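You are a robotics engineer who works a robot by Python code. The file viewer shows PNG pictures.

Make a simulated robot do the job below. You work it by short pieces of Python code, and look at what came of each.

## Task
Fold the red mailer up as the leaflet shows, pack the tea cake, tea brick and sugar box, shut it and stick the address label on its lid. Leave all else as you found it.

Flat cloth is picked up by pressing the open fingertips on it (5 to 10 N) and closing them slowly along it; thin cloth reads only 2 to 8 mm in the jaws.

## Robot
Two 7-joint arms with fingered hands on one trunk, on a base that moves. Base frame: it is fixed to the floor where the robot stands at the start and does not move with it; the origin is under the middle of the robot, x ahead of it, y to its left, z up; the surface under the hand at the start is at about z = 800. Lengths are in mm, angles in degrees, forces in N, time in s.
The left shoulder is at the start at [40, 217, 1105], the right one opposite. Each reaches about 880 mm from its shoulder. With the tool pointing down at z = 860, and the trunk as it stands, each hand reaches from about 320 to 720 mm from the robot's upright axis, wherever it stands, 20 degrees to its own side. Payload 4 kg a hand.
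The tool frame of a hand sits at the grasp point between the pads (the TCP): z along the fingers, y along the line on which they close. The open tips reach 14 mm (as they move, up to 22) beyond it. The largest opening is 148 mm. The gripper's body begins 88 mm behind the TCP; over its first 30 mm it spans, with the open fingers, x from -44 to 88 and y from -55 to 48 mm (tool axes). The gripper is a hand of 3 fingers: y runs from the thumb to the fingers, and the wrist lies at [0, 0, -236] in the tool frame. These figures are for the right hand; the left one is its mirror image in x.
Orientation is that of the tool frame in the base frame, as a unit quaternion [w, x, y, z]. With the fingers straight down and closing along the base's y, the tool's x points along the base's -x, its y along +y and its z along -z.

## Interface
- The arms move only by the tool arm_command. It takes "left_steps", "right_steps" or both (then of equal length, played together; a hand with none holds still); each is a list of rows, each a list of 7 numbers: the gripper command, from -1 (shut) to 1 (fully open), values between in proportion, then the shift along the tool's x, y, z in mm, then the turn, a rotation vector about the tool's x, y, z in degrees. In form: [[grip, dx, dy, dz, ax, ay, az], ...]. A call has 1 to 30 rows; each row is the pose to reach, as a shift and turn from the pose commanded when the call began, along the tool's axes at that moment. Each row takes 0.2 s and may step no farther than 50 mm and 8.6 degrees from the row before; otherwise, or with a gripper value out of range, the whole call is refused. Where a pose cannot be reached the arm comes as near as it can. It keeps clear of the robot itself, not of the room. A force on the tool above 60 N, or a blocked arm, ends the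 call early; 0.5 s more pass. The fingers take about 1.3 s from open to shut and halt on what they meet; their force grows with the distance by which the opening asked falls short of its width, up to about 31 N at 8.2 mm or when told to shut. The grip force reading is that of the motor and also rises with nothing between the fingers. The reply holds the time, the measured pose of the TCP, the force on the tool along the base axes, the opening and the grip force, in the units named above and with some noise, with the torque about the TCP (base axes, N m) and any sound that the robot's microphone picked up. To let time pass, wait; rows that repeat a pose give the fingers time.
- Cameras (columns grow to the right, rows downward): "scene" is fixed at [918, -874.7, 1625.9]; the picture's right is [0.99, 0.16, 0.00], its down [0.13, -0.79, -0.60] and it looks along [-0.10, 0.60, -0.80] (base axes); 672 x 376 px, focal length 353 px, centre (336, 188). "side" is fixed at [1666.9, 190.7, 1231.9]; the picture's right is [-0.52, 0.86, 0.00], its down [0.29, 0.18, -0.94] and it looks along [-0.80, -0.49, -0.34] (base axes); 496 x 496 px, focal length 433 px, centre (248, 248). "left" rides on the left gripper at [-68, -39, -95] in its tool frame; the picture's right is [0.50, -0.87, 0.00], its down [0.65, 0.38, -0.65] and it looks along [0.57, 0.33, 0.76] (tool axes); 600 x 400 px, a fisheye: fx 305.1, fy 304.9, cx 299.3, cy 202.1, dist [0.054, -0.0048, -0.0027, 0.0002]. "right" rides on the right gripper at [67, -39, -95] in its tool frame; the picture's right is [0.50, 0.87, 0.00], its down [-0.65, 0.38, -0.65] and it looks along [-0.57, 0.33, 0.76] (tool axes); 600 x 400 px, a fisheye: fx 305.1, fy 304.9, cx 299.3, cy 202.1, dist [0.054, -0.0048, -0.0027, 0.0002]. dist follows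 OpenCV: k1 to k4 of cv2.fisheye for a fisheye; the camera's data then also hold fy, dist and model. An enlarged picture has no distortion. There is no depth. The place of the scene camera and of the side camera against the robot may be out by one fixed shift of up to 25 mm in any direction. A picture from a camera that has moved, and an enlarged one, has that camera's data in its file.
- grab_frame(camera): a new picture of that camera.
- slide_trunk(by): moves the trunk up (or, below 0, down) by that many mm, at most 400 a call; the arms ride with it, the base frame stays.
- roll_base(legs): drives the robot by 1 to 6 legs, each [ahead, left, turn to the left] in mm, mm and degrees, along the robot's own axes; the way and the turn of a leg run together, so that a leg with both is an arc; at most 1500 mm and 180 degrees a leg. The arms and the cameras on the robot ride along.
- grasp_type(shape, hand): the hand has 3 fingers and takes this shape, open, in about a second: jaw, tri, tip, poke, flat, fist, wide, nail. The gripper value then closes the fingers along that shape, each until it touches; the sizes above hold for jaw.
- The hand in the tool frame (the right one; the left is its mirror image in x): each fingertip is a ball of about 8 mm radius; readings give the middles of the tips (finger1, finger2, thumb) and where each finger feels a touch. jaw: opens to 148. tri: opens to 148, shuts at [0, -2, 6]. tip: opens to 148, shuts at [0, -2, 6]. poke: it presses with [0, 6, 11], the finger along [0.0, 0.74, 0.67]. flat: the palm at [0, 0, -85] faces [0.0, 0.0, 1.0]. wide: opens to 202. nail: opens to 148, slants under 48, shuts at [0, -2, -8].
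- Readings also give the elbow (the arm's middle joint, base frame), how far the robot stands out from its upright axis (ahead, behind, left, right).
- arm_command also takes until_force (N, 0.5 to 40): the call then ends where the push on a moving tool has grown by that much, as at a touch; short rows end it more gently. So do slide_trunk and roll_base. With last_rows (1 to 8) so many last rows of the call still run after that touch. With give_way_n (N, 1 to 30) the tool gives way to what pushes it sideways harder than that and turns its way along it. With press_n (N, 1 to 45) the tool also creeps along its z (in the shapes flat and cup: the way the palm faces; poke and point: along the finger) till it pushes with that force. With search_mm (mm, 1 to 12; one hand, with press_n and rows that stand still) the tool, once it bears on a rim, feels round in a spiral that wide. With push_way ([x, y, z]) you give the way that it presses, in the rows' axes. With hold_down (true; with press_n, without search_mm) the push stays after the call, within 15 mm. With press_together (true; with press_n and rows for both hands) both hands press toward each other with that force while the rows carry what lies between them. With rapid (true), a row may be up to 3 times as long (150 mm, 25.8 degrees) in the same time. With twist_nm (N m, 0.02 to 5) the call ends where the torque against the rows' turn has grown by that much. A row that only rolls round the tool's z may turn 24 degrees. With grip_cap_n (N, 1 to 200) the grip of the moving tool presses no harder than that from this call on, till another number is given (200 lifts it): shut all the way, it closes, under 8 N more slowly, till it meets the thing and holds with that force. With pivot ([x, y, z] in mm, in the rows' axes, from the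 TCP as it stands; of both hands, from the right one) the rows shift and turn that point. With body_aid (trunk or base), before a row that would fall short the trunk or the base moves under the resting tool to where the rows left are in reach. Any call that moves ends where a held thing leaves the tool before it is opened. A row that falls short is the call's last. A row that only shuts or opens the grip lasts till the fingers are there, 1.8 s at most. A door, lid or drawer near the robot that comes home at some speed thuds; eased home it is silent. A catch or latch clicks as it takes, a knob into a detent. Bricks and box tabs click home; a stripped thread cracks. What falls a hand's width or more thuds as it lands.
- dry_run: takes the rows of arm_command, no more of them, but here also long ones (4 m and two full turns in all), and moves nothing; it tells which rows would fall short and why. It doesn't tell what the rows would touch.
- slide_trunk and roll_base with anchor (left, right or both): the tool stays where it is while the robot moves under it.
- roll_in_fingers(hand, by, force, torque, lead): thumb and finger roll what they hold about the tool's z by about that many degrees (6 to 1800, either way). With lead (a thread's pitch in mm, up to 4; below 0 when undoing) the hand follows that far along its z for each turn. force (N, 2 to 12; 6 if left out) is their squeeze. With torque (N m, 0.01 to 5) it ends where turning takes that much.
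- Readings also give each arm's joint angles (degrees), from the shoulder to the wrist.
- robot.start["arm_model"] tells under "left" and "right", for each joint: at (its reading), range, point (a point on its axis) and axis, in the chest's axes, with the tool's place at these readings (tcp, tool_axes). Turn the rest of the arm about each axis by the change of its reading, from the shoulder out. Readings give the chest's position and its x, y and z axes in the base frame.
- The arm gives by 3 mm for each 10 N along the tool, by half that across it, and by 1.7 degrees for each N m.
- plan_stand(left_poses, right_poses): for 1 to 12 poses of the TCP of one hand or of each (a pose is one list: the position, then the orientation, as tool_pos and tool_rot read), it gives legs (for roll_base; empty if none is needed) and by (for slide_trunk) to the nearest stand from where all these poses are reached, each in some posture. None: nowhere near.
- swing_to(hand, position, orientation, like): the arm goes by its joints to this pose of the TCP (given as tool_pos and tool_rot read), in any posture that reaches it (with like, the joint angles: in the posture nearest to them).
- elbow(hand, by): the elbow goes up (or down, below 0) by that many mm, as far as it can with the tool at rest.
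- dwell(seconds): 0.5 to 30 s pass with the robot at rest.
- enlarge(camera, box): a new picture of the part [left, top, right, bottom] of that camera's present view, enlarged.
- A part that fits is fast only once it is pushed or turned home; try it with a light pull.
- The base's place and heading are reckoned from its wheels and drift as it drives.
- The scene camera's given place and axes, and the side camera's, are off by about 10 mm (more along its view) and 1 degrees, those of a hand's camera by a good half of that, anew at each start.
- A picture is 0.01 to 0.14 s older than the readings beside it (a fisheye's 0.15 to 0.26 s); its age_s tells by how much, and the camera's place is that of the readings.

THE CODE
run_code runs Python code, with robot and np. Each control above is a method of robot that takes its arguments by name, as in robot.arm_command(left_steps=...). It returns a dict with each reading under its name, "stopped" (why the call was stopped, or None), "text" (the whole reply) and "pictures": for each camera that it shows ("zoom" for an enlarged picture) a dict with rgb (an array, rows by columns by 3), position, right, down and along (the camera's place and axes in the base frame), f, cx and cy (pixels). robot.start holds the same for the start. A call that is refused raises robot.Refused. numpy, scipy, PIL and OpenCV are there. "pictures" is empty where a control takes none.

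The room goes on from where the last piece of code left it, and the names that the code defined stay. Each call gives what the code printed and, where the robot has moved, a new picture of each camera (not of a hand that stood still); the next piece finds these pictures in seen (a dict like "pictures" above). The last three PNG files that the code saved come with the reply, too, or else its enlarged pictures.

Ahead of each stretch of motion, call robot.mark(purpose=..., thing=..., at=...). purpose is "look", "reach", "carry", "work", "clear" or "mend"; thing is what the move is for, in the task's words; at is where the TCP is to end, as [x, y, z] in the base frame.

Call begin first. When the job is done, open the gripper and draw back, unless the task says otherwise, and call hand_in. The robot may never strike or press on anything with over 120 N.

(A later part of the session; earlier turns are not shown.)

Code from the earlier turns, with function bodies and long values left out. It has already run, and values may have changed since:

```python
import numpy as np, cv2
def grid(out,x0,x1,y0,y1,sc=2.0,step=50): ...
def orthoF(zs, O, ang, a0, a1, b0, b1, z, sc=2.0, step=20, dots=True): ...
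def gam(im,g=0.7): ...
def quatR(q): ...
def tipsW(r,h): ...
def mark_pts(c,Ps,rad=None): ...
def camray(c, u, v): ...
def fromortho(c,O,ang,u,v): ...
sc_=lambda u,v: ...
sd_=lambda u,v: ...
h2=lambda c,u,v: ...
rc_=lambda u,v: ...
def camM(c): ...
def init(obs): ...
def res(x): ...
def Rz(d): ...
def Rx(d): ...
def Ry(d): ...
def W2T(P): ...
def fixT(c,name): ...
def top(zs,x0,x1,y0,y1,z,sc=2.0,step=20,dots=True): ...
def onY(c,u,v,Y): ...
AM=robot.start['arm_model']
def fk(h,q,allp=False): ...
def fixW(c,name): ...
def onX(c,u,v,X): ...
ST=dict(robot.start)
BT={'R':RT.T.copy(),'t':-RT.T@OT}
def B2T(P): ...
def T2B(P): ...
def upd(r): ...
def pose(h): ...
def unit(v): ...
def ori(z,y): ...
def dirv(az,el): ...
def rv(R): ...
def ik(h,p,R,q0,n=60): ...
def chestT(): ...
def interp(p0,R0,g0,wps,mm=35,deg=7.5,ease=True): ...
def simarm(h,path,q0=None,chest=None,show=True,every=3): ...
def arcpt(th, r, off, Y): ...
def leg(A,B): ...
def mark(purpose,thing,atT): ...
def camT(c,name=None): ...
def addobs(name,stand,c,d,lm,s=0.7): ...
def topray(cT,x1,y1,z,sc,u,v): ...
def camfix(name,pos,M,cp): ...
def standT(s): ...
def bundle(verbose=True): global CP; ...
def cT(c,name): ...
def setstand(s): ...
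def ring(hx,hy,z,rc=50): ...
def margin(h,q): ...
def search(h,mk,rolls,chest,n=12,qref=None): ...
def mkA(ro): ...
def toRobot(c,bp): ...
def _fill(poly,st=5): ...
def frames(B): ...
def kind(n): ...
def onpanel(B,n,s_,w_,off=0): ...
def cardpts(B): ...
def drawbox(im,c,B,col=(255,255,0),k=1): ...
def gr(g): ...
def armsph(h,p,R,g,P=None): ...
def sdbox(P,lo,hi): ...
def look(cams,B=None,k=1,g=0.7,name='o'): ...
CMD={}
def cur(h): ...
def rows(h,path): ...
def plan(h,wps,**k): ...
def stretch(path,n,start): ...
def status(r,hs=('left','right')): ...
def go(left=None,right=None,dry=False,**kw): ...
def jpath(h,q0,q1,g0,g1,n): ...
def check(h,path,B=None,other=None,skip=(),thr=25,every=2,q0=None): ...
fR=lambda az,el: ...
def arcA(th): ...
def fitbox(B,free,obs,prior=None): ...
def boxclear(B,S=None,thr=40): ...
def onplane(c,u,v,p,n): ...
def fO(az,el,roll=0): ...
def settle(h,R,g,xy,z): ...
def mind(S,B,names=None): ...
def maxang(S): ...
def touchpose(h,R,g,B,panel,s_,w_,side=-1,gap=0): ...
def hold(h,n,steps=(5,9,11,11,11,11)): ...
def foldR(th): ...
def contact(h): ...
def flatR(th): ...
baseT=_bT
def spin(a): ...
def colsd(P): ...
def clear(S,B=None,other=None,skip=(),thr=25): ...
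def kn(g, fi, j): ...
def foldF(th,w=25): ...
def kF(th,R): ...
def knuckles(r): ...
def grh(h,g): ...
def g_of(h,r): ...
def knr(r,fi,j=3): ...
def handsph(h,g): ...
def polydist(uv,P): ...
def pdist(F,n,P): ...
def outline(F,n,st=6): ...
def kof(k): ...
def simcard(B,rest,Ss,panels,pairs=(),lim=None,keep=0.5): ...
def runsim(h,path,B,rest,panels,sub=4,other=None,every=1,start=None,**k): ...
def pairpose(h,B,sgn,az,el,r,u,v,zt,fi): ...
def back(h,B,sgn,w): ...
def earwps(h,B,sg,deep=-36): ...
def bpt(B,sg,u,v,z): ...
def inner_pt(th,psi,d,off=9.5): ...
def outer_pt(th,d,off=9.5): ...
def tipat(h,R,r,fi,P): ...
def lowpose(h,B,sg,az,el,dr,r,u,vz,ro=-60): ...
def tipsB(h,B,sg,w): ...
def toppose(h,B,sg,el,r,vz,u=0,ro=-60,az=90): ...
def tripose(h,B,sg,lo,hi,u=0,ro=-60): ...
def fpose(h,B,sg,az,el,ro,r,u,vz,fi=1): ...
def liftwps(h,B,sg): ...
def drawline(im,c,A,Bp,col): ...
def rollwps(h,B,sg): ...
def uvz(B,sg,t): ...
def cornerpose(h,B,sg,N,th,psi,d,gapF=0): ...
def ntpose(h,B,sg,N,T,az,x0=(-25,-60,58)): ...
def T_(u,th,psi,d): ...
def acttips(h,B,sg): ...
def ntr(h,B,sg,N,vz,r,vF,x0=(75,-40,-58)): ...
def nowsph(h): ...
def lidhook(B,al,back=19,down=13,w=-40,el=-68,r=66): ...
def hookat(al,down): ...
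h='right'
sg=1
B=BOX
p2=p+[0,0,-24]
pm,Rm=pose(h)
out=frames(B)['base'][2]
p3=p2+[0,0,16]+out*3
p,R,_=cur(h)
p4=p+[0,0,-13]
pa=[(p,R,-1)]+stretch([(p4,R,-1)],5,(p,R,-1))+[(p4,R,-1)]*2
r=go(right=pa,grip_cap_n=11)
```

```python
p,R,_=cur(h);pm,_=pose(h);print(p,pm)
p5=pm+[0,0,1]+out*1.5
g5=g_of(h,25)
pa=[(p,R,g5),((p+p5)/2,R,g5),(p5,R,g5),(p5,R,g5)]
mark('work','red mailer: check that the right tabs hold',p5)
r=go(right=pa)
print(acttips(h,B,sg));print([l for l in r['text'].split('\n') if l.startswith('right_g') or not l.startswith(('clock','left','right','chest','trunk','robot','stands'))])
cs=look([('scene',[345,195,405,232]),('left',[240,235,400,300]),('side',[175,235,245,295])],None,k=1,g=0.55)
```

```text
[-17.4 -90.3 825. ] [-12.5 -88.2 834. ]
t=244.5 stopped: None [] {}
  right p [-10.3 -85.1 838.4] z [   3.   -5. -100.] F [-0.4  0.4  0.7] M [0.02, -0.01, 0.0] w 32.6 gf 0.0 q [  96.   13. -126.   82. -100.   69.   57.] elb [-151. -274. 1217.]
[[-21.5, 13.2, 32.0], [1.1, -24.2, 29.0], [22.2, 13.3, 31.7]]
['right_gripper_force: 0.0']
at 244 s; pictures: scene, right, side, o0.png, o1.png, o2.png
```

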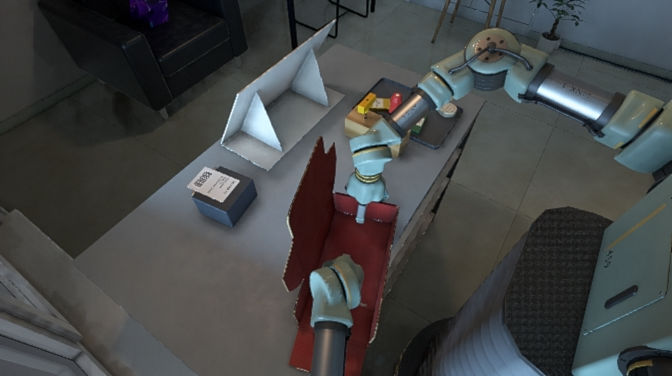

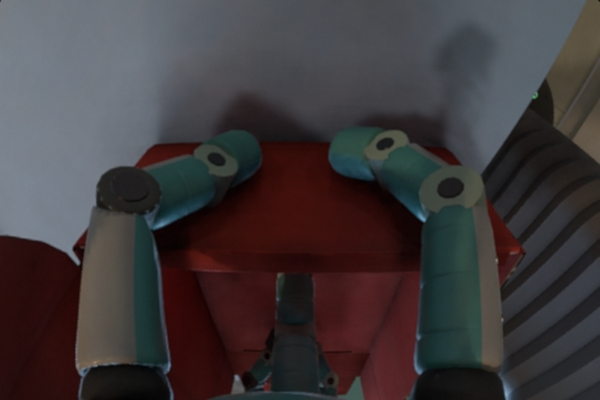

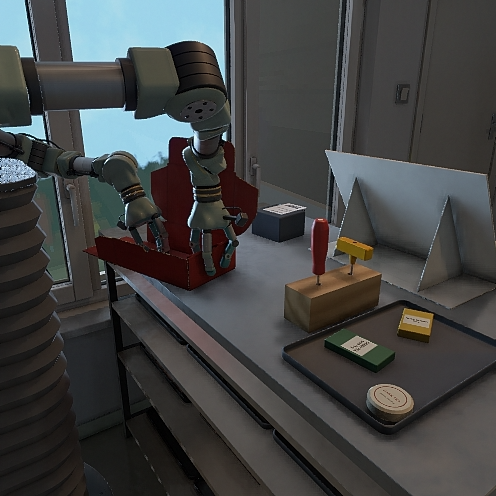

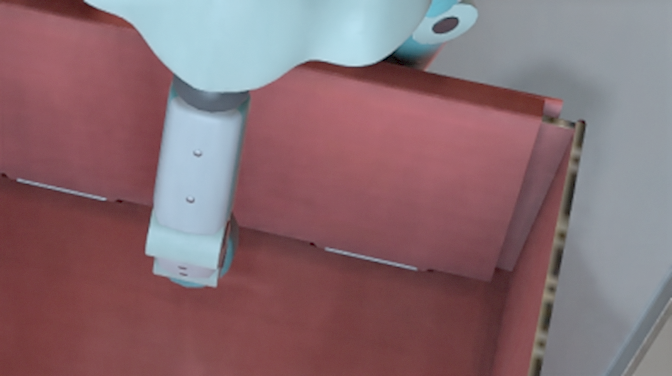

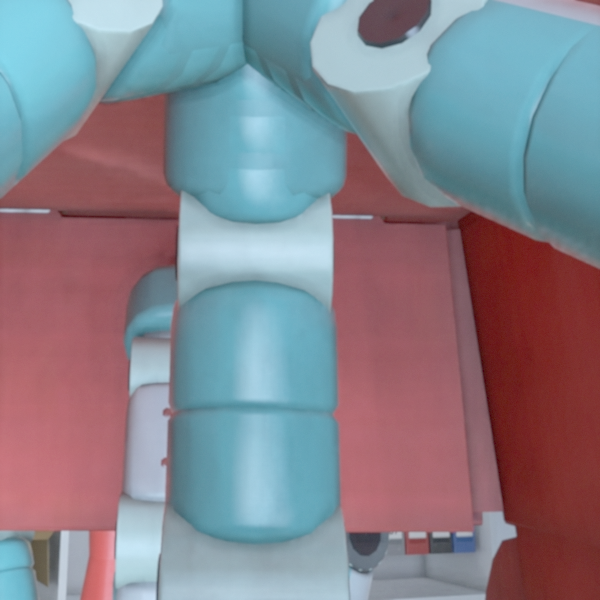

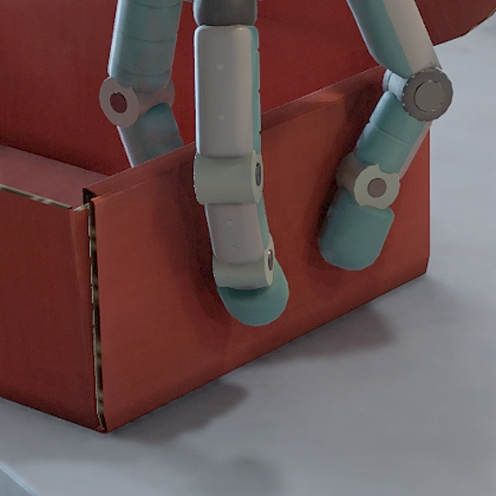

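```python
cs=look([('right',None),('scene',[325,185,410,240]),('side',[160,225,250,300])],None,k=2,g=0.5)
```

```text
at 244 s; pictures: o0.png, o1.png, o2.png
```

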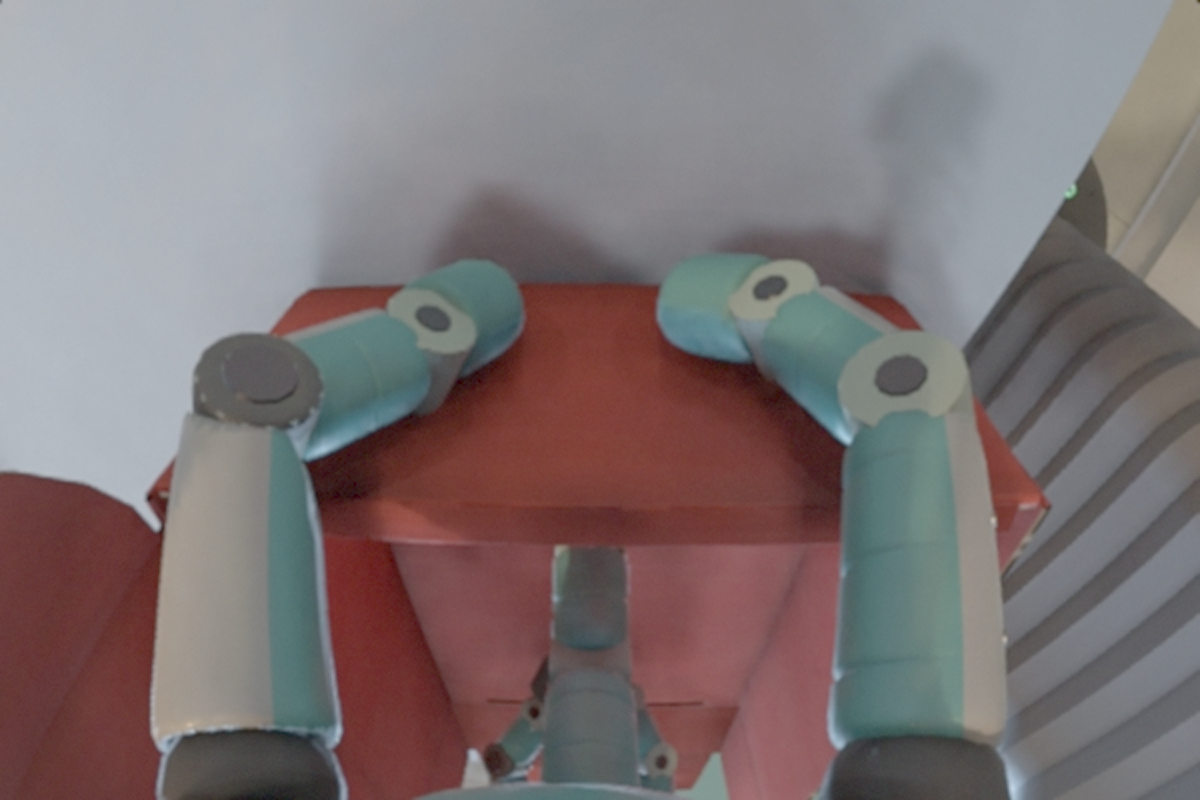

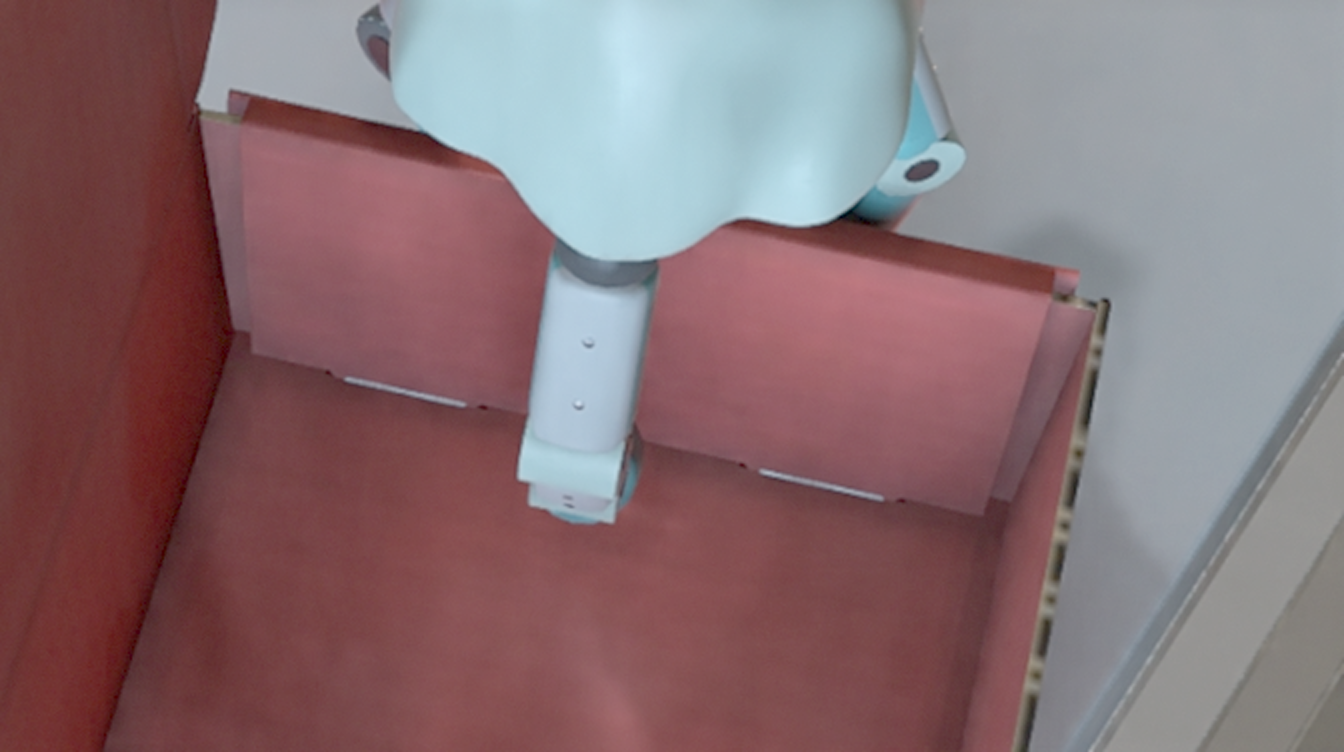

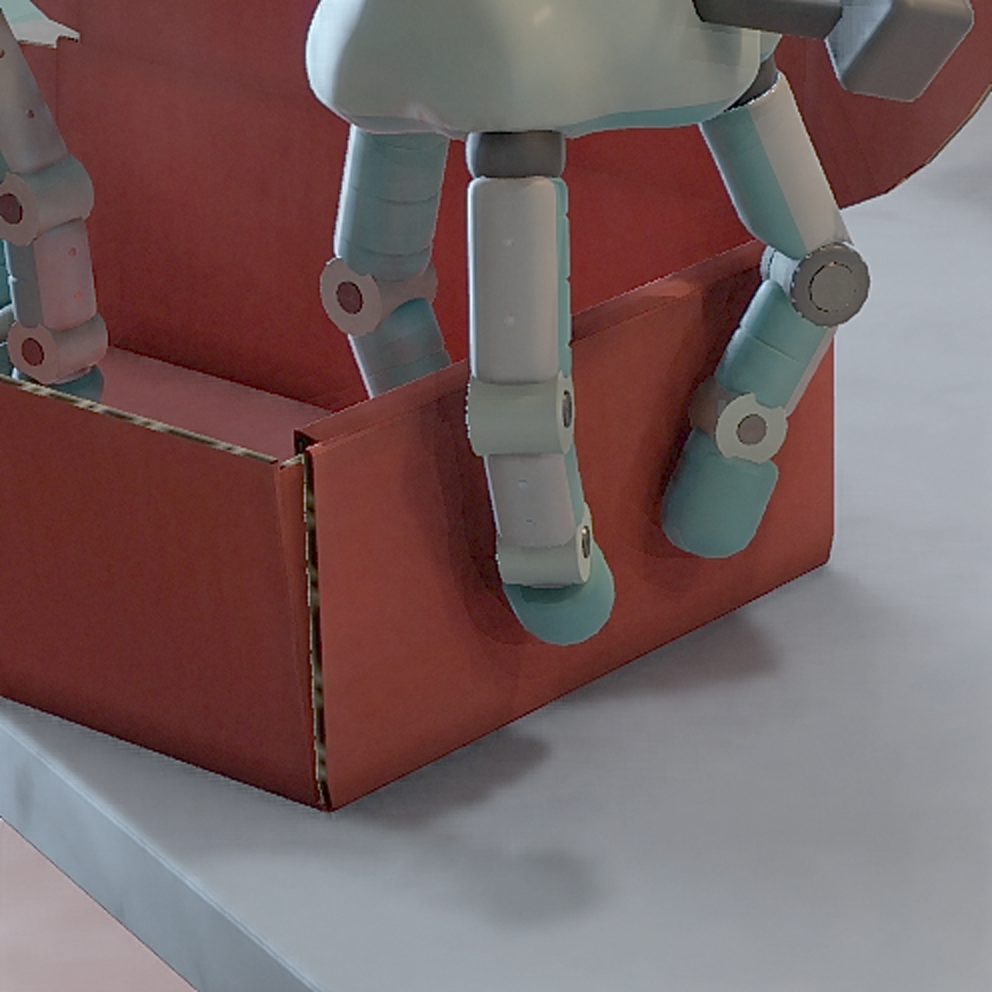

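```python
a_,b_,c_=cs
obs=[(a_,308/2,291/2,'sidep',0,-79.5,-1.5),(a_,892/2,297/2,'sidep',0,79.5,-1.5),(a_,147/2,496/2,'sidep',75,-79.5,-1.5),(a_,1046/2,500/2,'sidep',75,79.5,-1.5),
(b_,231/2,90/2,'sidep',75,-79.5,-1.5),(b_,1080/2,270/2,'sidep',75,79.5,-1.5),(b_,1107/2,300/2,'front',73.5,119),(b_,197/2,105/2,'rear',75,119),(b_,252/2,353/2,'innerp',72.5,-72.5,-1.5),(b_,984/2,514/2,'innerp',72.5,72.5,-1.5),
(c_,333/2,812/2,'sidep',0,79.5,-1.5),(c_,830/2,562/2,'sidep',0,-79.5,-1.5),(c_,312/2,448/2,'sidep',75,79.5,-1.5),(c_,276/2,462/2,'front',73.5,119,-1.5)]
B2=fitbox(dict(B,s1p=70,s2p=108,front=83,rear=84),['x','y','yaw','sidep','s2p','front','rear'],obs)
print(acttips(h,B2,sg))
B3=fitbox(B2,['y','sidep'],obs[:4])
print(uvz(B2,1,onpanel(B2,'stripp',6.7,0)),uvz(B2,1,onpanel(B3,'stripp',6.7,0)))
```

```text
{'x': np.float64(-52.2), 'y': np.float64(28.4), 'yaw': np.float64(199.0), 'sidep': np.float64(89.5), 's2p': np.float64(107.5), 'front': np.float64(84.8), 'rear': np.float64(84.1)} res [2.  2.3 2.5 2.2 1.5 1.  0.8 1.1 0.4 0.5 0.9 1.3 2.5 2.1]
[[-19.2, 12.2, 32.0], [3.3, -25.3, 29.0], [24.5, 12.1, 31.7]]
{'y': np.float64(26.9), 'sidep': np.float64(88.8)} res [0.8 2.  2.  0.1]
[ 0.  -5.7 77.3] [-0.5 -3.2 77.4]
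at 244 s; pictures: none, as the robot has not moved
```

```python
BOX=dict(B2);B=BOX;out=frames(B)['base'][2]
p,R,g_=cur(h)
Rv=fO(B['yaw']-90,-90,-60)
top_=bpt(B,1,0,1.0,79+14)
pa=plan(h,[(p+out*2.5+[0,0,35],R,g_),(top_+out*3+[0,0,11],Rv,g_)],mm=22,ease=False)+[(top_+out*1+[0,0,11],Rv,-1),(top_+[0,0,7],Rv,-1),(top_+[0,0,3],Rv,-1)]
mark('reach','red mailer: top of the right side wall',top_)
r=go(right=pa,grip_cap_n=200)
print(acttips(h,B,sg))
mark('work','red mailer: press right tabs home',top_+[0,0,-3])
p,R,g_=cur(h)
r=go(right=[(p+[0,0,-d],R,-1) for d in(3,6,8,9,9,9)],press_n=20)
print(acttips(h,B,sg));print([l for l in r['text'].split('\n') if l.startswith('right_g') or not l.startswith(('clock','left','right','chest','trunk','robot','stands'))])
cs=look([('scene',[325,185,410,240]),('left',[240,235,400,300]),('side',[160,215,250,300])],None,k=1,g=0.55)
```

```text
t=246.4 stopped: None [] {}
  right p [-10.9 -84.6 900.6] z [   0.    1. -100.] F [-0.9  0.7  0.1] M [-0.01, -0.0, 0.0] w 0.2 gf 6.9 q [ 102.   16. -122.   85.  -96.   73.   52.] elb [-159. -296. 1256.]
[[-4.5, 2.8, 91.9], [2.7, -10.7, 91.7], [8.6, 2.6, 92.3]]
t=247.8 stopped: None [] {'heard': 'click, click'}
  right p [-12.5 -84.5 892.1] z [   1.    1. -100.] F [-2.1 -2.3 21.6] M [-0.02, 0.12, 0.01] w 0.2 gf 31.1 q [ 100.   16. -122.   84.  -96.   73.   52.] elb [-156. -292. 1250.]
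[[-4.7, -0.4, 85.5], [1.2, -9.4, 85.1], [4.9, 0.3, 86.6]]
['right_gripper_force: 31.1', 'heard: click, click']
at 248 s; pictures: scene, right, side, o0.png, o1.png, o2.png
```

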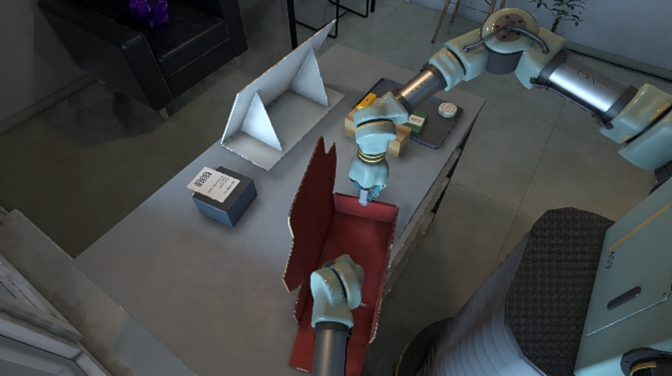

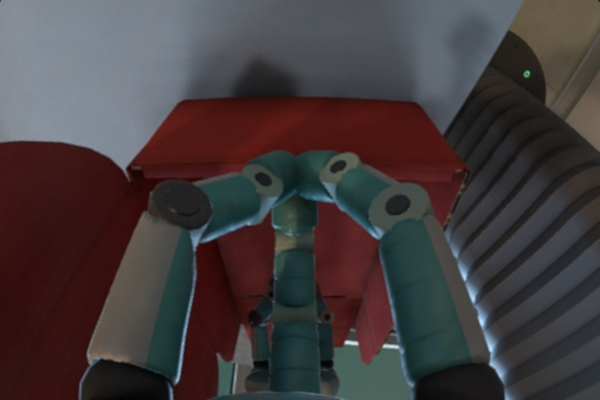

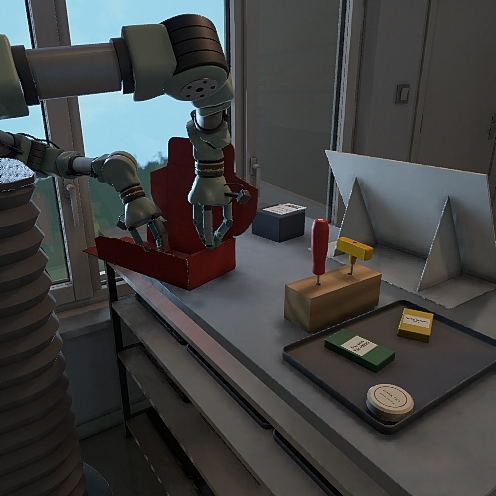

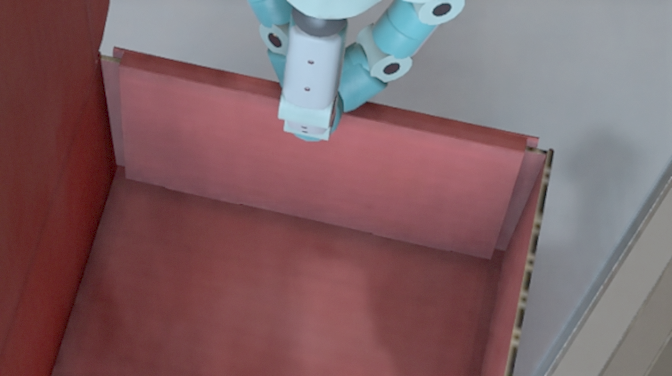

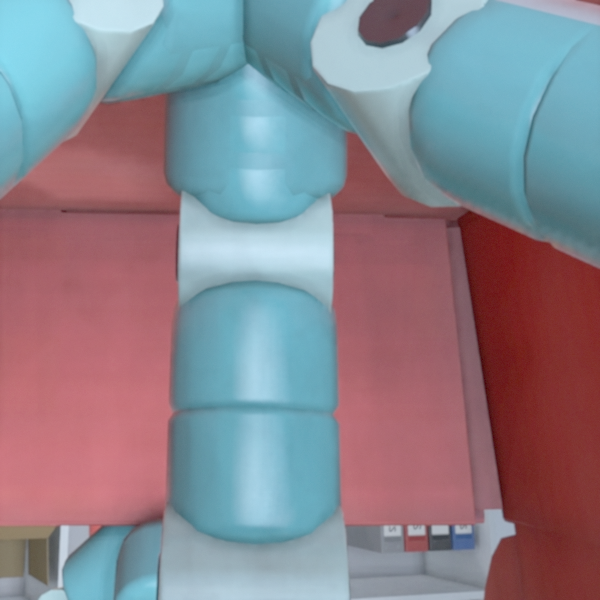

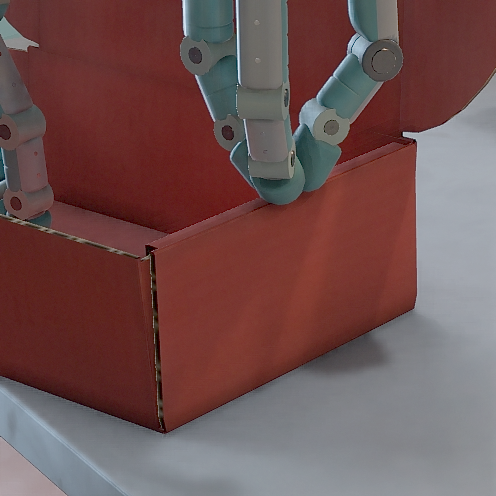

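```python
BOX=dict(BOX,sidep=90,s1p=90,s2p=90,earFp=90,earRp=90,front=85.5,rear=85);B=BOX
h='left';sg=-1
TOP={'left':0,'right':1};NEAR={'left':1,'right':0}
def fpose(h,B,sg,az,el,ro,r,u,vz,fi=None): return tipat(h,fO(B['yaw']-180+az*sg,el,ro*sg),r,TOP[h] if fi is None else fi,bpt(B,sg,u,*vz))
def npose(h,B,sg,az,el,r,u,v,z): return fpose(h,B,sg,az,el,-60,r,u,(v,z),NEAR[h])
def earL(B):
    return [npose('left',B,-1,62,-20,82,-103,82,50),
            npose('left',B,-1,62,-20,82,-98,50,48),
            npose('left',B,-1,66,-20,82,-62,44,48),
            npose('left',B,-1,76,-20,82,-40,38,48),
            npose('left',B,-1,86,-20,82,-43,42,48),
            npose('left',B,-1,90,-20,78,-66,42,48),
            npose('left',B,-1,90,-21,62,-54,36,47),
            npose('left',B,-1,90,-23,48,-41.5,24,46),
            npose('left',B,-1,90,-25,47,-41,-10,45),
            npose('left',B,-1,90,-25,47,-41,-36,45)]
EW=earL(B)
for w_ in EW: print(tipsB(h,B,sg,w_))
pe=interp(*EW[0],EW[1:],mm=11,deg=5)
import functools
Bs=runsim(h,pe,B,dict(earFm=0,earRm=0),['front','rear','earFm','earRm','dustm'],start=EW[0],keep=0.4)
```

```text
(-21 78 166) (-103 82 50) (22 149 50)
(-16 46 164) (-98 50 48) (27 117 48)
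(20 34 164) (-62 44 48) (68 102 48)
(39 14 164) (-40 38 48) (98 72 48)
(31 5 164) (-43 42 48) (99 52 48)
(2 2 158) (-66 42 48) (69 42 48)
(-0 3 134) (-54 36 47) (53 36 47)
(0 -4 112) (-42 24 46) (42 24 46)
(-0 -40 109) (-41 -10 45) (40 -10 45)
(-0 -66 109) (-41 -36 45) (40 -36 45)
0 [-159.  225.  892.] r82 {'earFm': 0, 'earRm': 0}
1 [-155.  213.  891.] r82 {'earFm': 0, 'earRm': 0}
2 [-149.  206.  890.] r82 {'earFm': 0, 'earRm': 0}
3 [-142.  205.  890.] r82 {'earFm': 0, 'earRm': 0}
4 [-131.  206.  890.] r82 {'earFm': 8, 'earRm': 0} earFm/tip2(49,48,-1)
5 [-120.  207.  890.] r82 {'earFm': 21, 'earRm': 0} earFm/tip2(48,47,-1)
6 [-108.  207.  890.] r82 {'earFm': 33, 'earRm': 0} earFm/tip2(49,46,-1)
7 [-96. 206. 890.] r82 {'earFm': 42, 'earRm': 0} earFm/tip2(53,45,-1)
8 [-84. 202. 890.] r82 {'earFm': 52, 'earRm': 0} earFm/tip2(56,45,-1)
9 [-78. 198. 890.] r82 {'earFm': 55, 'earRm': 0} earFm/tip2(57,44,-1)
10 [-77. 194. 890.] r82 {'earFm': 53, 'earRm': 0} earFm/tip2(58,44,-1)
11 [-77. 189. 890.] r82 {'earFm': 50, 'earRm': 0} earFm/tip2(58,45,-1)
12 [-85. 185. 890.] r81 {'earFm': 46, 'earRm': 7} earFm/tip2(53,46,-1) earRm/th(73,60,-1)
13 [-98. 179. 889.] r79 {'earFm': 34, 'earRm': 21} earFm/tip2(48,46,-1) earRm/tipT(47,47,-1)
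14 [-102.  175.  885.] r71 {'earFm': 38, 'earRm': 37} earFm/tip2(46,46,-1) earRm/tipT(45,46,-1)
15 [-101.  169.  876.] r56 {'earFm': 55, 'earRm': 56} earFm/tip2(46,43,-1) earRm/tipT(47,42,-1)
16 [-97. 160. 872.] r48 {'earFm': 71, 'earRm': 71} earFm/tip2(45,42,-1) earRm/tipT(46,42,-1)
17 [-94. 150. 871.] r48 {'earFm': 84, 'earRm': 84} earFm/tip2(41,42,-1) earRm/tipT(41,41,-1)
18 [-91. 140. 870.] r47 {'earFm': 99, 'earRm': 99} earFm/tip2(39,41,-1) earRm/tipT(40,41,-1)
19 [-87. 129. 870.] r47 {'earFm': 114, 'earRm': 113} earFm/tip2(40,41,-1) earRm/tipT(41,41,-1)
20 [-84. 119. 870.] r47 {'earFm': 127, 'earRm': 126} earFm/tip2(43,41,-1) earRm/tipT(44,41,-1)
21 [-80. 109. 870.] r47 {'earFm': 135, 'earRm': 135} earFm/tip2(49,41,-1) earRm/tipT(49,41,-1)
22 [-79. 105. 870.] r47 {'earFm': 135, 'earRm': 135} earFm/tip2(52,41,-1) PEN4 earRm/tipT(52,41,-1) PEN3
at 248 s; pictures: none, as the robot has not moved
```

```python
def liftL(B):
    h='left';sg=-1
    return [fpose(h,B,sg,55,-10,-20,64,-84,(170,-16)),
    fpose(h,B,sg,55,-10,-22,64,-58,(130,-16)),
    fpose(h,B,sg,56,-13,-28,64,-56,outer_pt(16,132)),
    fpose(h,B,sg,60,-18,-36,64,-52,outer_pt(34,136)),
    fpose(h,B,sg,66,-23,-45,64,-44,outer_pt(52,140)),
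    fpose(h,B,sg,76,-26,-53,65,-28,outer_pt(68,142)),
    fpose(h,B,sg,86,-27,-59,66,-10,outer_pt(82,142)),
    fpose(h,B,sg,90,-27,-60,66,-4,inner_pt(88,15,60))]
def toppose(h,B,sg,el,r,vz,u=0,ro=-60,az=90): return fpose(h,B,sg,az,el,ro,r,u,vz)
def rollL(B):
    h='left';sg=-1
    return [toppose(h,B,sg,-27,66,inner_pt(90,30,60),-4),toppose(h,B,sg,-30,66,inner_pt(90,50,58),-4)]+[tripose(h,B,sg,outer_pt(90,dl,off),inner_pt(90,psi,d),-4) for psi,d,dl,off in[(72,57,38,15),(95,55,34,15),(120,53,30,14),(140,53,27,11),(160,53,24,9.5),(178,53,22,9.5)]]
LL=liftL(B);RLL=rollL(B)
pL,RL=pose('left')
trL=interp(pL,RL,-1,[(pL+[0,0,60],RL,-1),(np.array([-110,160,960.]),fO(-58,-42,60),0.2),(EW[0][0]+[0,5,35],EW[0][1],1),EW[0]],mm=35,deg=8)
full=trL+pe[::3]+interp(*EW[-1],[EW[5],LL[0]],mm=40)+interp(*LL[0],LL[1:],mm=30)+interp(*LL[-1],RLL,mm=20)
cp,cR=chestT();np.set_printoptions(precision=0)
for dx,dy in((0,-120),(0,-180),(40,-180),(0,-240)):
    chs=(cp+[dx,dy,0],cR)
    q0=ik('left',cR.T@(pL-chs[0]),cR.T@RL,ST['left_joint angles'])[0]
    o=simarm('left',full,q0,chs,show=False);Q_=np.array([a[0] for a in o]);E=np.array([a[2][3] for a in o]);Wr=np.array([a[2][5] for a in o])
    print(dx,dy,'maxe %.0f'%max(a[1] for a in o),'elbY',E[:,1].max().round(),'at',E[E[:,1].argmax()],'wristY',Wr[:,1].max().round(),'qmin',Q_.min(0),'qmax',Q_.max(0),'min|q6|',np.abs(Q_[:,5]).min().round())
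print(AM['left']['range'])
```

```text
0 -120 maxe 0 elbY 464.0 at [-515.  464. 1203.] wristY 418.0 qmin [  20.   37. -143.   85. -118.   20.  -56.] qmax [105.  94. -53. 120.  46.  81.  96.] min|q6| 20.0
0 -180 maxe 0 elbY 404.0 at [-521.  404. 1211.] wristY 418.0 qmin [  14.   54. -114.   73. -118.   34.  -45.] qmax [ 88.  96. -55. 110.  35.  86.  77.] min|q6| 34.0
40 -180 maxe 0 elbY 404.0 at [-478.  404. 1188.] wristY 418.0 qmin [  25.   55. -132.   74. -115.   32.  -57.] qmax [ 99. 101. -57. 117.  39. 101.  88.] min|q6| 32.0
0 -240 maxe 0 elbY 344.0 at [-518.  344. 1209.] wristY 418.0 qmin [   9.   61. -100.   57. -122.   48.  -36.] qmax [ 79.  96. -57. 101.  25.  95.  63.] min|q6| 48.0
[[-66.0, 170.0], [-23.0, 147.0], [-147.0, 147.0], [2.0, 144.0], [-164.0, 164.0], [-164.0, 164.0], [-172.0, 172.0]]
at 248 s; pictures: none, as the robot has not moved
```

```python
RHr=fO(62,-77,-60)
cR0=onpanel(B,'base',0,40)
pHr,part=settle('right',RHr,-1,cR0[:2],803.0);print(pHr,part)
pR,RR=pose('right');CMD.pop('right',None)
prr=plan('right',[(pR+[0,0,26],RR,-1),(pHr+[3,-14,104],fO(75,-82,-60),-1),(pHr+[0,0,60],RHr,-1),(pHr+[0,0,6],RHr,-1)],mm=25,deg=7)
o=check('right',prr,B,nowsph('left'),every=1,thr=22)
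SRh=armsph('right',pHr,RHr,-1,o[-1][2])
for w_,psi in zip(RLL,(30,50,72,95,120,140,160,178)):
    b=dict(B,sidem=90,s1m=psi/2,s2m=psi/2,earFm=90,earRm=90)
    print(psi,tipsB('left',B,-1,w_),'r%.0f'%grh('left',w_[2]),clear(armsph('left',*w_),b,SRh,thr=30,skip=('earFm','earRm','front','rear')),'| R:',clear(SRh,b,thr=30,skip=('base','table','front','rear','innerp','sidep','stripp','earFp','earRp','lid')))
print(clear(armsph('left',*EW[-1]),Bs[-1],SRh,thr=40))
```

```text
[-44.  -4. 818.] tipT
0 [-13. -84. 910.] [ 102.   16. -122.   84.  -95.   74.   51.] elb [-163. -293. 1262.]  stripp/tip1:18 sidep/tip1:18 innerp/tip2:18
1 [-13. -83. 919.] [ 102.   17. -121.   84.  -94.   75.   53.] elb [-164. -296. 1266.]  
2 [-17. -75. 920.] [ 102.   17. -120.   86.  -94.   74.   61.] elb [-165. -297. 1265.]  
3 [-24. -60. 921.] [ 102.   17. -119.   87.  -95.   73.   70.] elb [-164. -295. 1264.]  
4 [-31. -44. 921.] [ 101.   16. -118.   89.  -96.   72.   79.] elb [-163. -291. 1262.]  
5 [-38. -29. 922.] [ 101.   16. -117.   90.  -96.   70.   89.] elb [-161. -286. 1261.]  
6 [-41. -17. 922.] [ 101.   15. -116.   91.  -98.   69.   97.] elb [-161. -285. 1258.]  
7 [-43.  -9. 906.] [  99.   16. -116.   93. -101.   65.  108.] elb [-159. -286. 1246.]  
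8 [-44.  -4. 880.] [  95.   16. -116.   94. -106.   61.  119.] elb [-158. -288. 1226.]  
9 [-44.  -4. 857.] [  93.   15. -117.   93. -108.   60.  121.] elb [-157. -286. 1210.]  
10 [-44.  -4. 834.] [  90.   15. -118.   91. -110.   58.  121.] elb [-156. -282. 1193.]  base/tipT:16 table/tip1:19 stripp/cam:20 innerp/cam:20 front/cam:20 sidep/cam:22
11 [-44.  -4. 824.] [  89.   15. -118.   90. -110.   57.  121.] elb [-156. -281. 1187.]  base/tipT:6 table/tip1:9 stripp/cam:10 innerp/cam:10 front/cam:11 sidep/cam:13 earFp/cam:14
30 (-4 -24 138) (-61 21 50) (53 21 50) r66 innerm/tip1:0 sidem/tip2:12 stripm/tip2:23 | R: 
50 (-4 -41 126) (-61 8 40) (53 8 40) r66 sidem/tip2:-1 innerm/tip1:0 stripm/f2:25 | R: 
72 (-4 -55 107) (-61 15 38) (53 15 38) r66 innerm/tip1:0 sidem/tip2:6 stripm/f2:27 | R: 
95 (-4 -61 84) (-56 15 34) (48 15 34) r60 innerm/tip1:0 sidem/tip2:6 stripm/f2:27 table/tipT:28 base/tipT:28 | R: 
120 (-4 -56 60) (-48 14 30) (40 14 30) r51 innerm/tip1:0 sidem/tipT:5 table/tipT:24 base/tip2:24 stripm/f2:26 | R: 
140 (-4 -48 43) (-39 11 27) (31 11 27) r40 innerm/tip1:0 sidem/tip2:2 base/tip2:20 table/tipT:21 stripm/f2:23 | R: 
160 (-4 -34 30) (-29 10 24) (21 10 24) r29 sidem/tip2:0 innerm/tip1:0 base/tipT:16 table/tipT:18 stripm/th:20 | R: 
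178 (-4 -18 22) (-20 10 22) (12 10 22) r18 innerm/tip1:0 sidem/tip2:0 base/tip1:13 table/tip2:16 stripm/f2:16 | R: 
earFm/tip2:-3 earRm/tipT:-3 innerm/cam:16 stripm/cam:17 sidem/cam:19 table/cam:19 front/f2:20 rear/th:21 dustm/th:29 lid/th:30 base/tip2:36
at 248 s; pictures: none, as the robot has not moved
```

```python
RHr=fO(62,-79,-60)
cR0=onpanel(B,'base',0,33)
pHr,part=settle('right',RHr,-1,cR0[:2],803.0)
prr=plan('right',[(pR+[0,0,26],RR,-1),(pHr+[6,-18,104],fO(75,-83,-60),-1),(pHr+[0,0,62],RHr,-1)],mm=25,deg=8)
print(clear(armsph('right',pHr,RHr,-1),B,nowsph('left')))
mark('reach','red mailer: hold the base',pHr)
r=go(right=prr)
b0=baseT();print(b0)
mark('reach','red mailer: left ears (step right to clear the window)',EW[0][0])
r=upd(robot.roll_base(legs=[[0,-160,0]],anchor='both'));CMD.clear()
np.set_printoptions(precision=1)
status(r);print(baseT());print([l for l in r['text'].split('\n') if 'press' in l])
cs=look([('scene',[270,130,450,376]),('left',None),('side',[60,130,280,330])],B,k=2,g=0.55)
```

```text
base/tipT:0 table/tip1:3 innerp/cam:7 stripp/cam:7 sidep/cam:10 earFp/cam:12 front/cam:12
t=250.2 stopped: None [] {}
  right p [-33.  -3. 871.] z [  9.  16. -98.] F [-1. -0. -1.] M [0.03, 0.01, 0.0] w 0.2 gf 31.2 q [  95.   14. -116.   91. -106.   64.  118.] elb [-152. -280. 1216.]
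[-553.   -2.    0.]
t=253.8 stopped: None [] {}
  left p [-62.5  85.1 817.6] z [ 20. -47. -86.] F [-1.7 -0.4 18.5] M [-0.04, -0.02, -0.02] w 0.0 gf 30.8 q [  50.   58.  -67.  100. -114.   66.   68.] elb [-339.  350. 1070.]
  right p [-33.7  -3.4 871.5] z [  9.  17. -98.] F [-0.5 -0.9 -0.5] M [-0.03, 0.02, 0.0] w 0.2 gf 31.2 q [  91.   -9. -112.   67. -102.   70.  115.] elb [-159. -290. 1196.]
[-552.9 -159.8    0.4]
['left_still pressing with: 18']
at 254 s; pictures: scene, right, side, o0.png, o1.png, o2.png
```

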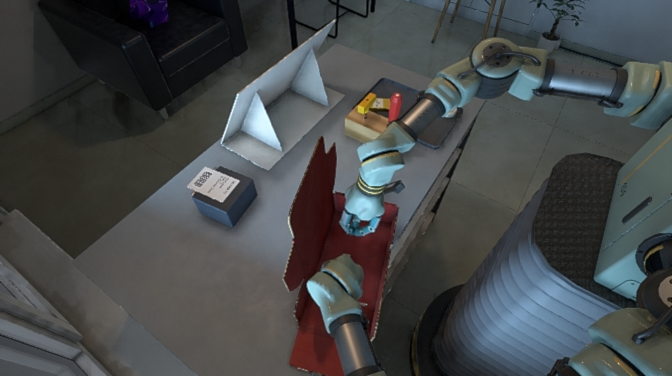

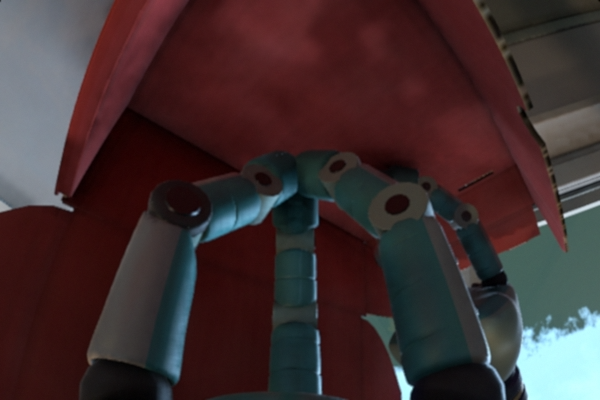

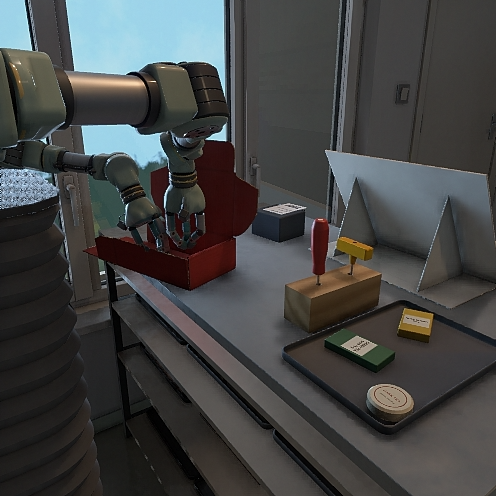

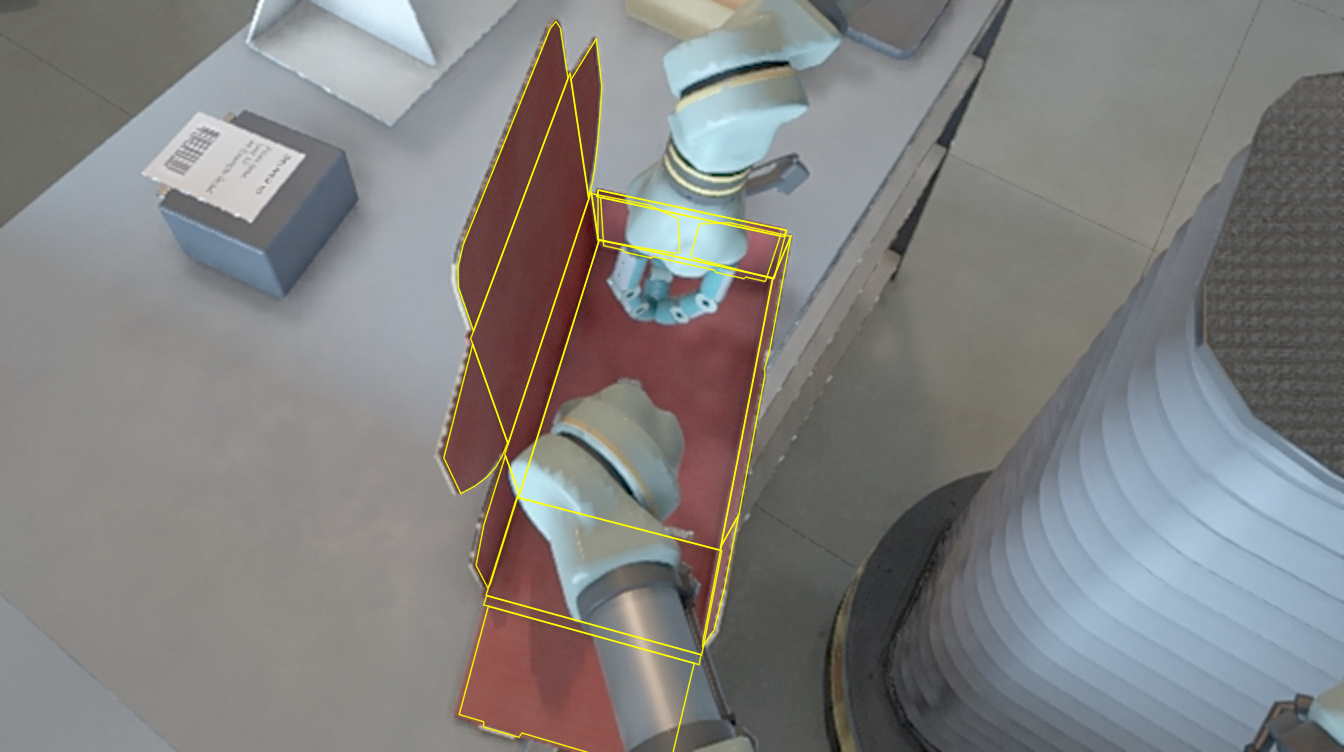

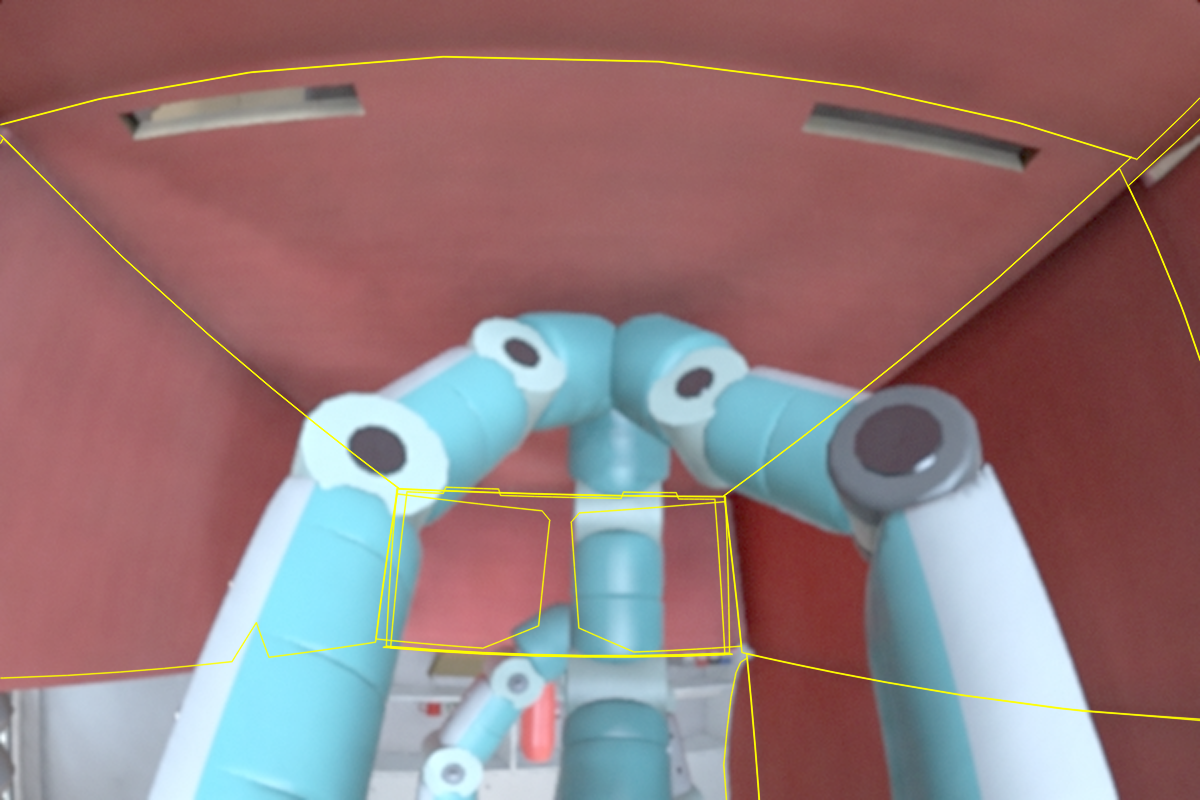

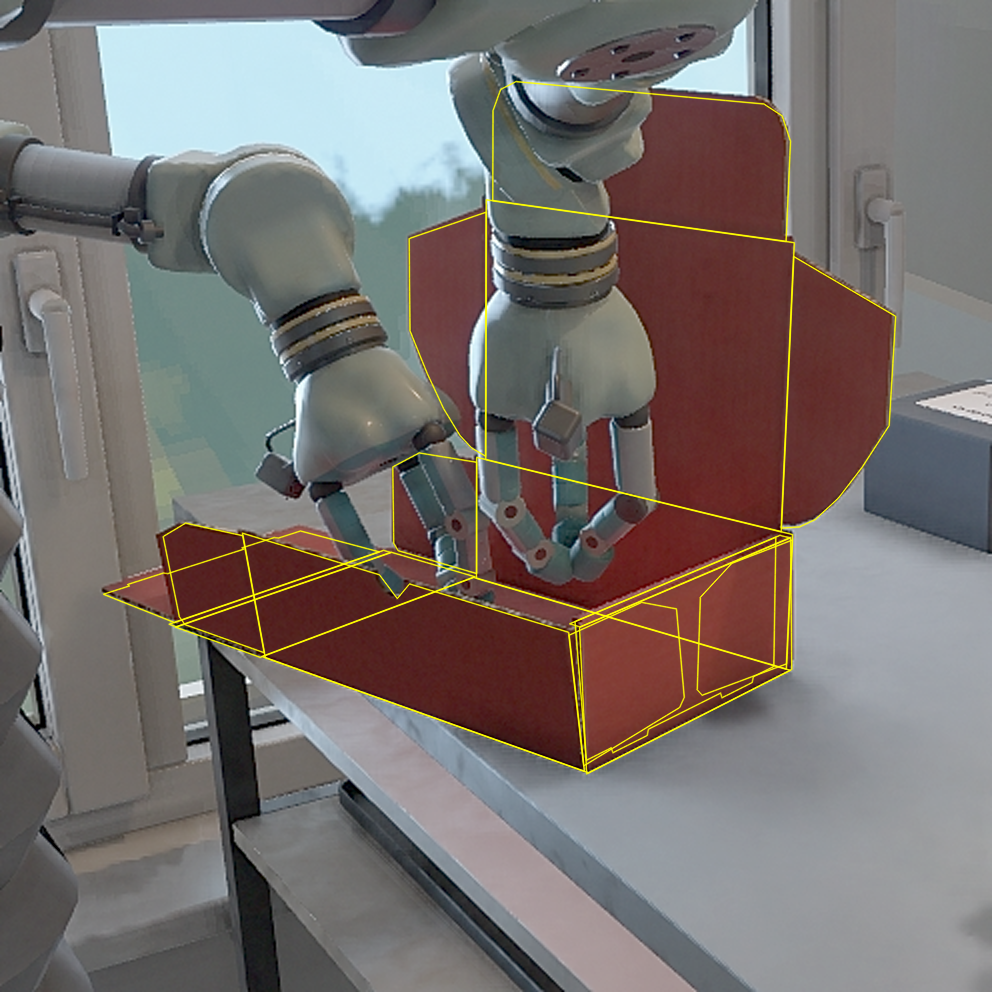

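```python
BT['t']=BT['t']+np.array([-0.5,2.5,0]);CMD.clear()
pL,RL=pose('left');EW=earL(B)
trL=plan('left',[(pL+[0,0,66],RL,-1),(np.array([-112,162,965.]),fO(-58,-42,60),0.2),(EW[0][0]+[-2,6,42],EW[0][1],1),(EW[0][0]+[-2,4,10],EW[0][1],1)],mm=32,deg=8)
prr=plan('right',[(pHr+[0,0,6],RHr,-1)],mm=14)
np.set_printoptions(precision=0)
o=check('left',trL,B,armsph('right',pHr,RHr,-1),every=1,thr=25)
mark('reach','red mailer: left ears',EW[0][0])
n=len(trL);r=go(left=trL,right=prr+[prr[-1]]*(n-len(prr)))
mark('work','red mailer: hold the base',pHr)
r=hold('right',18,steps=(4,7,9,9))
np.set_printoptions(precision=1)
status(r);print(acttips('left',B,-1))
cs=look([('scene',[250,230,420,376]),('left',None),('right',None)],B,k=2,g=0.55)
```

```text
0 [-63.  88. 837.] [  52.   58.  -67.  101. -114.   68.   69.] elb [-338.  354. 1076.]  base/tip2:19 table/tip2:22
1 [-63.  88. 867.] [  55.   59.  -66.  104. -113.   72.   70.] elb [-336.  359. 1090.]  
2 [-64.  89. 893.] [  56.   61.  -64.  106. -112.   72.   71.] elb [-341.  365. 1100.]  
3 [-72. 101. 919.] [  54.   65.  -61.  109. -107.   69.   72.] elb [-366.  381. 1110.]  
4 [-86. 122. 944.] [  51.   72.  -57.  112. -100.   64.   71.] elb [-400.  399. 1126.]  
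5 [-102.  146.  961.] [ 46.  79. -53. 114. -90.  57.  67.] elb [-436.  413. 1147.]  
6 [-116.  168.  965.] [ 39.  85. -52. 114. -76.  46.  60.] elb [-469.  421. 1170.]  
7 [-134.  195.  960.] [ 32.  93. -56. 114. -48.  32.  39.] elb [-499.  425. 1202.]  
8 [-152.  222.  951.] [ 37.  97. -71. 112. -13.  29.   3.] elb [-518.  425. 1217.]  
9 [-162.  239.  939.] [ 44.  97. -86. 110.  11.  34. -25.] elb [-525.  425. 1212.]  
10 [-163.  239.  916.] [ 45.  94. -91. 108.  20.  37. -36.] elb [-516.  426. 1198.]  earFm/tip2:22
11 [-163.  238.  902.] [ 44.  93. -93. 106.  22.  38. -40.] elb [-509.  425. 1190.]  earFm/tip2:17
t=257.8 stopped: None [] {}
  left p [-164.  240.  896.] z [ 68. -64. -35.] F [-1. -0.  1.] M [0.01, 0.02, 0.02] w 147.1 gf 0.0 q [ 45.  93. -94. 107.  22.  38. -41.] elb [-509.  425. 1189.]
  right p [-33.  -4. 823.] z [  9.  16. -98.] F [ 0. -0.  0.] M [-0.0, 0.01, -0.02] w 0.2 gf 31.0 q [  86.  -10. -114.   64. -104.   66.  115.] elb [-158. -284. 1165.]
t=259.0 stopped: None [] {}
  right p [-34.  -4. 819.] z [  9.  17. -98.] F [-3. -3. 23.] M [-0.12, 0.07, 0.02] w 0.2 gf 30.8 q [  85.  -10. -114.   63. -104.   66.  114.] elb [-161. -283. 1155.]
['left_fingertips: [[-71.5, 41.2, 6.2], [70.8, 41.0, 5.8], [0.2, -81.7, 5.8]]', 'right_still pressing with: 18', 'right_fingertips: [[3.6, 4.2, 4.9], [-5.1, 2.5, 4.8], [0.1, -4.7, 4.0]]']
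t=259.0 stopped: None [] {}
  left p [-163.9  238.9  896. ] z [ 68. -64. -35.] F [-0.5  0.4 -0.7] M [0.02, -0.02, 0.04] w 147.1 gf 0.1 q [ 45.  92. -94. 106.  22.  38. -40.] elb [-509.  425. 1190.]
  right p [-34.3  -3.9 818.7] z [  9.  17. -98.] F [-3.1 -3.2 23.2] M [-0.12, 0.07, 0.02] w 0.2 gf 30.8 q [  85.  -10. -114.   63. -104.   66.  114.] elb [-161. -283. 1155.]
[[-104.5, 88.0, 53.6], [-21.4, 83.4, 169.1], [21.3, 154.6, 54.4]]
at 259 s; pictures: scene, right, left, side, o0.png, o1.png, o2.png
```

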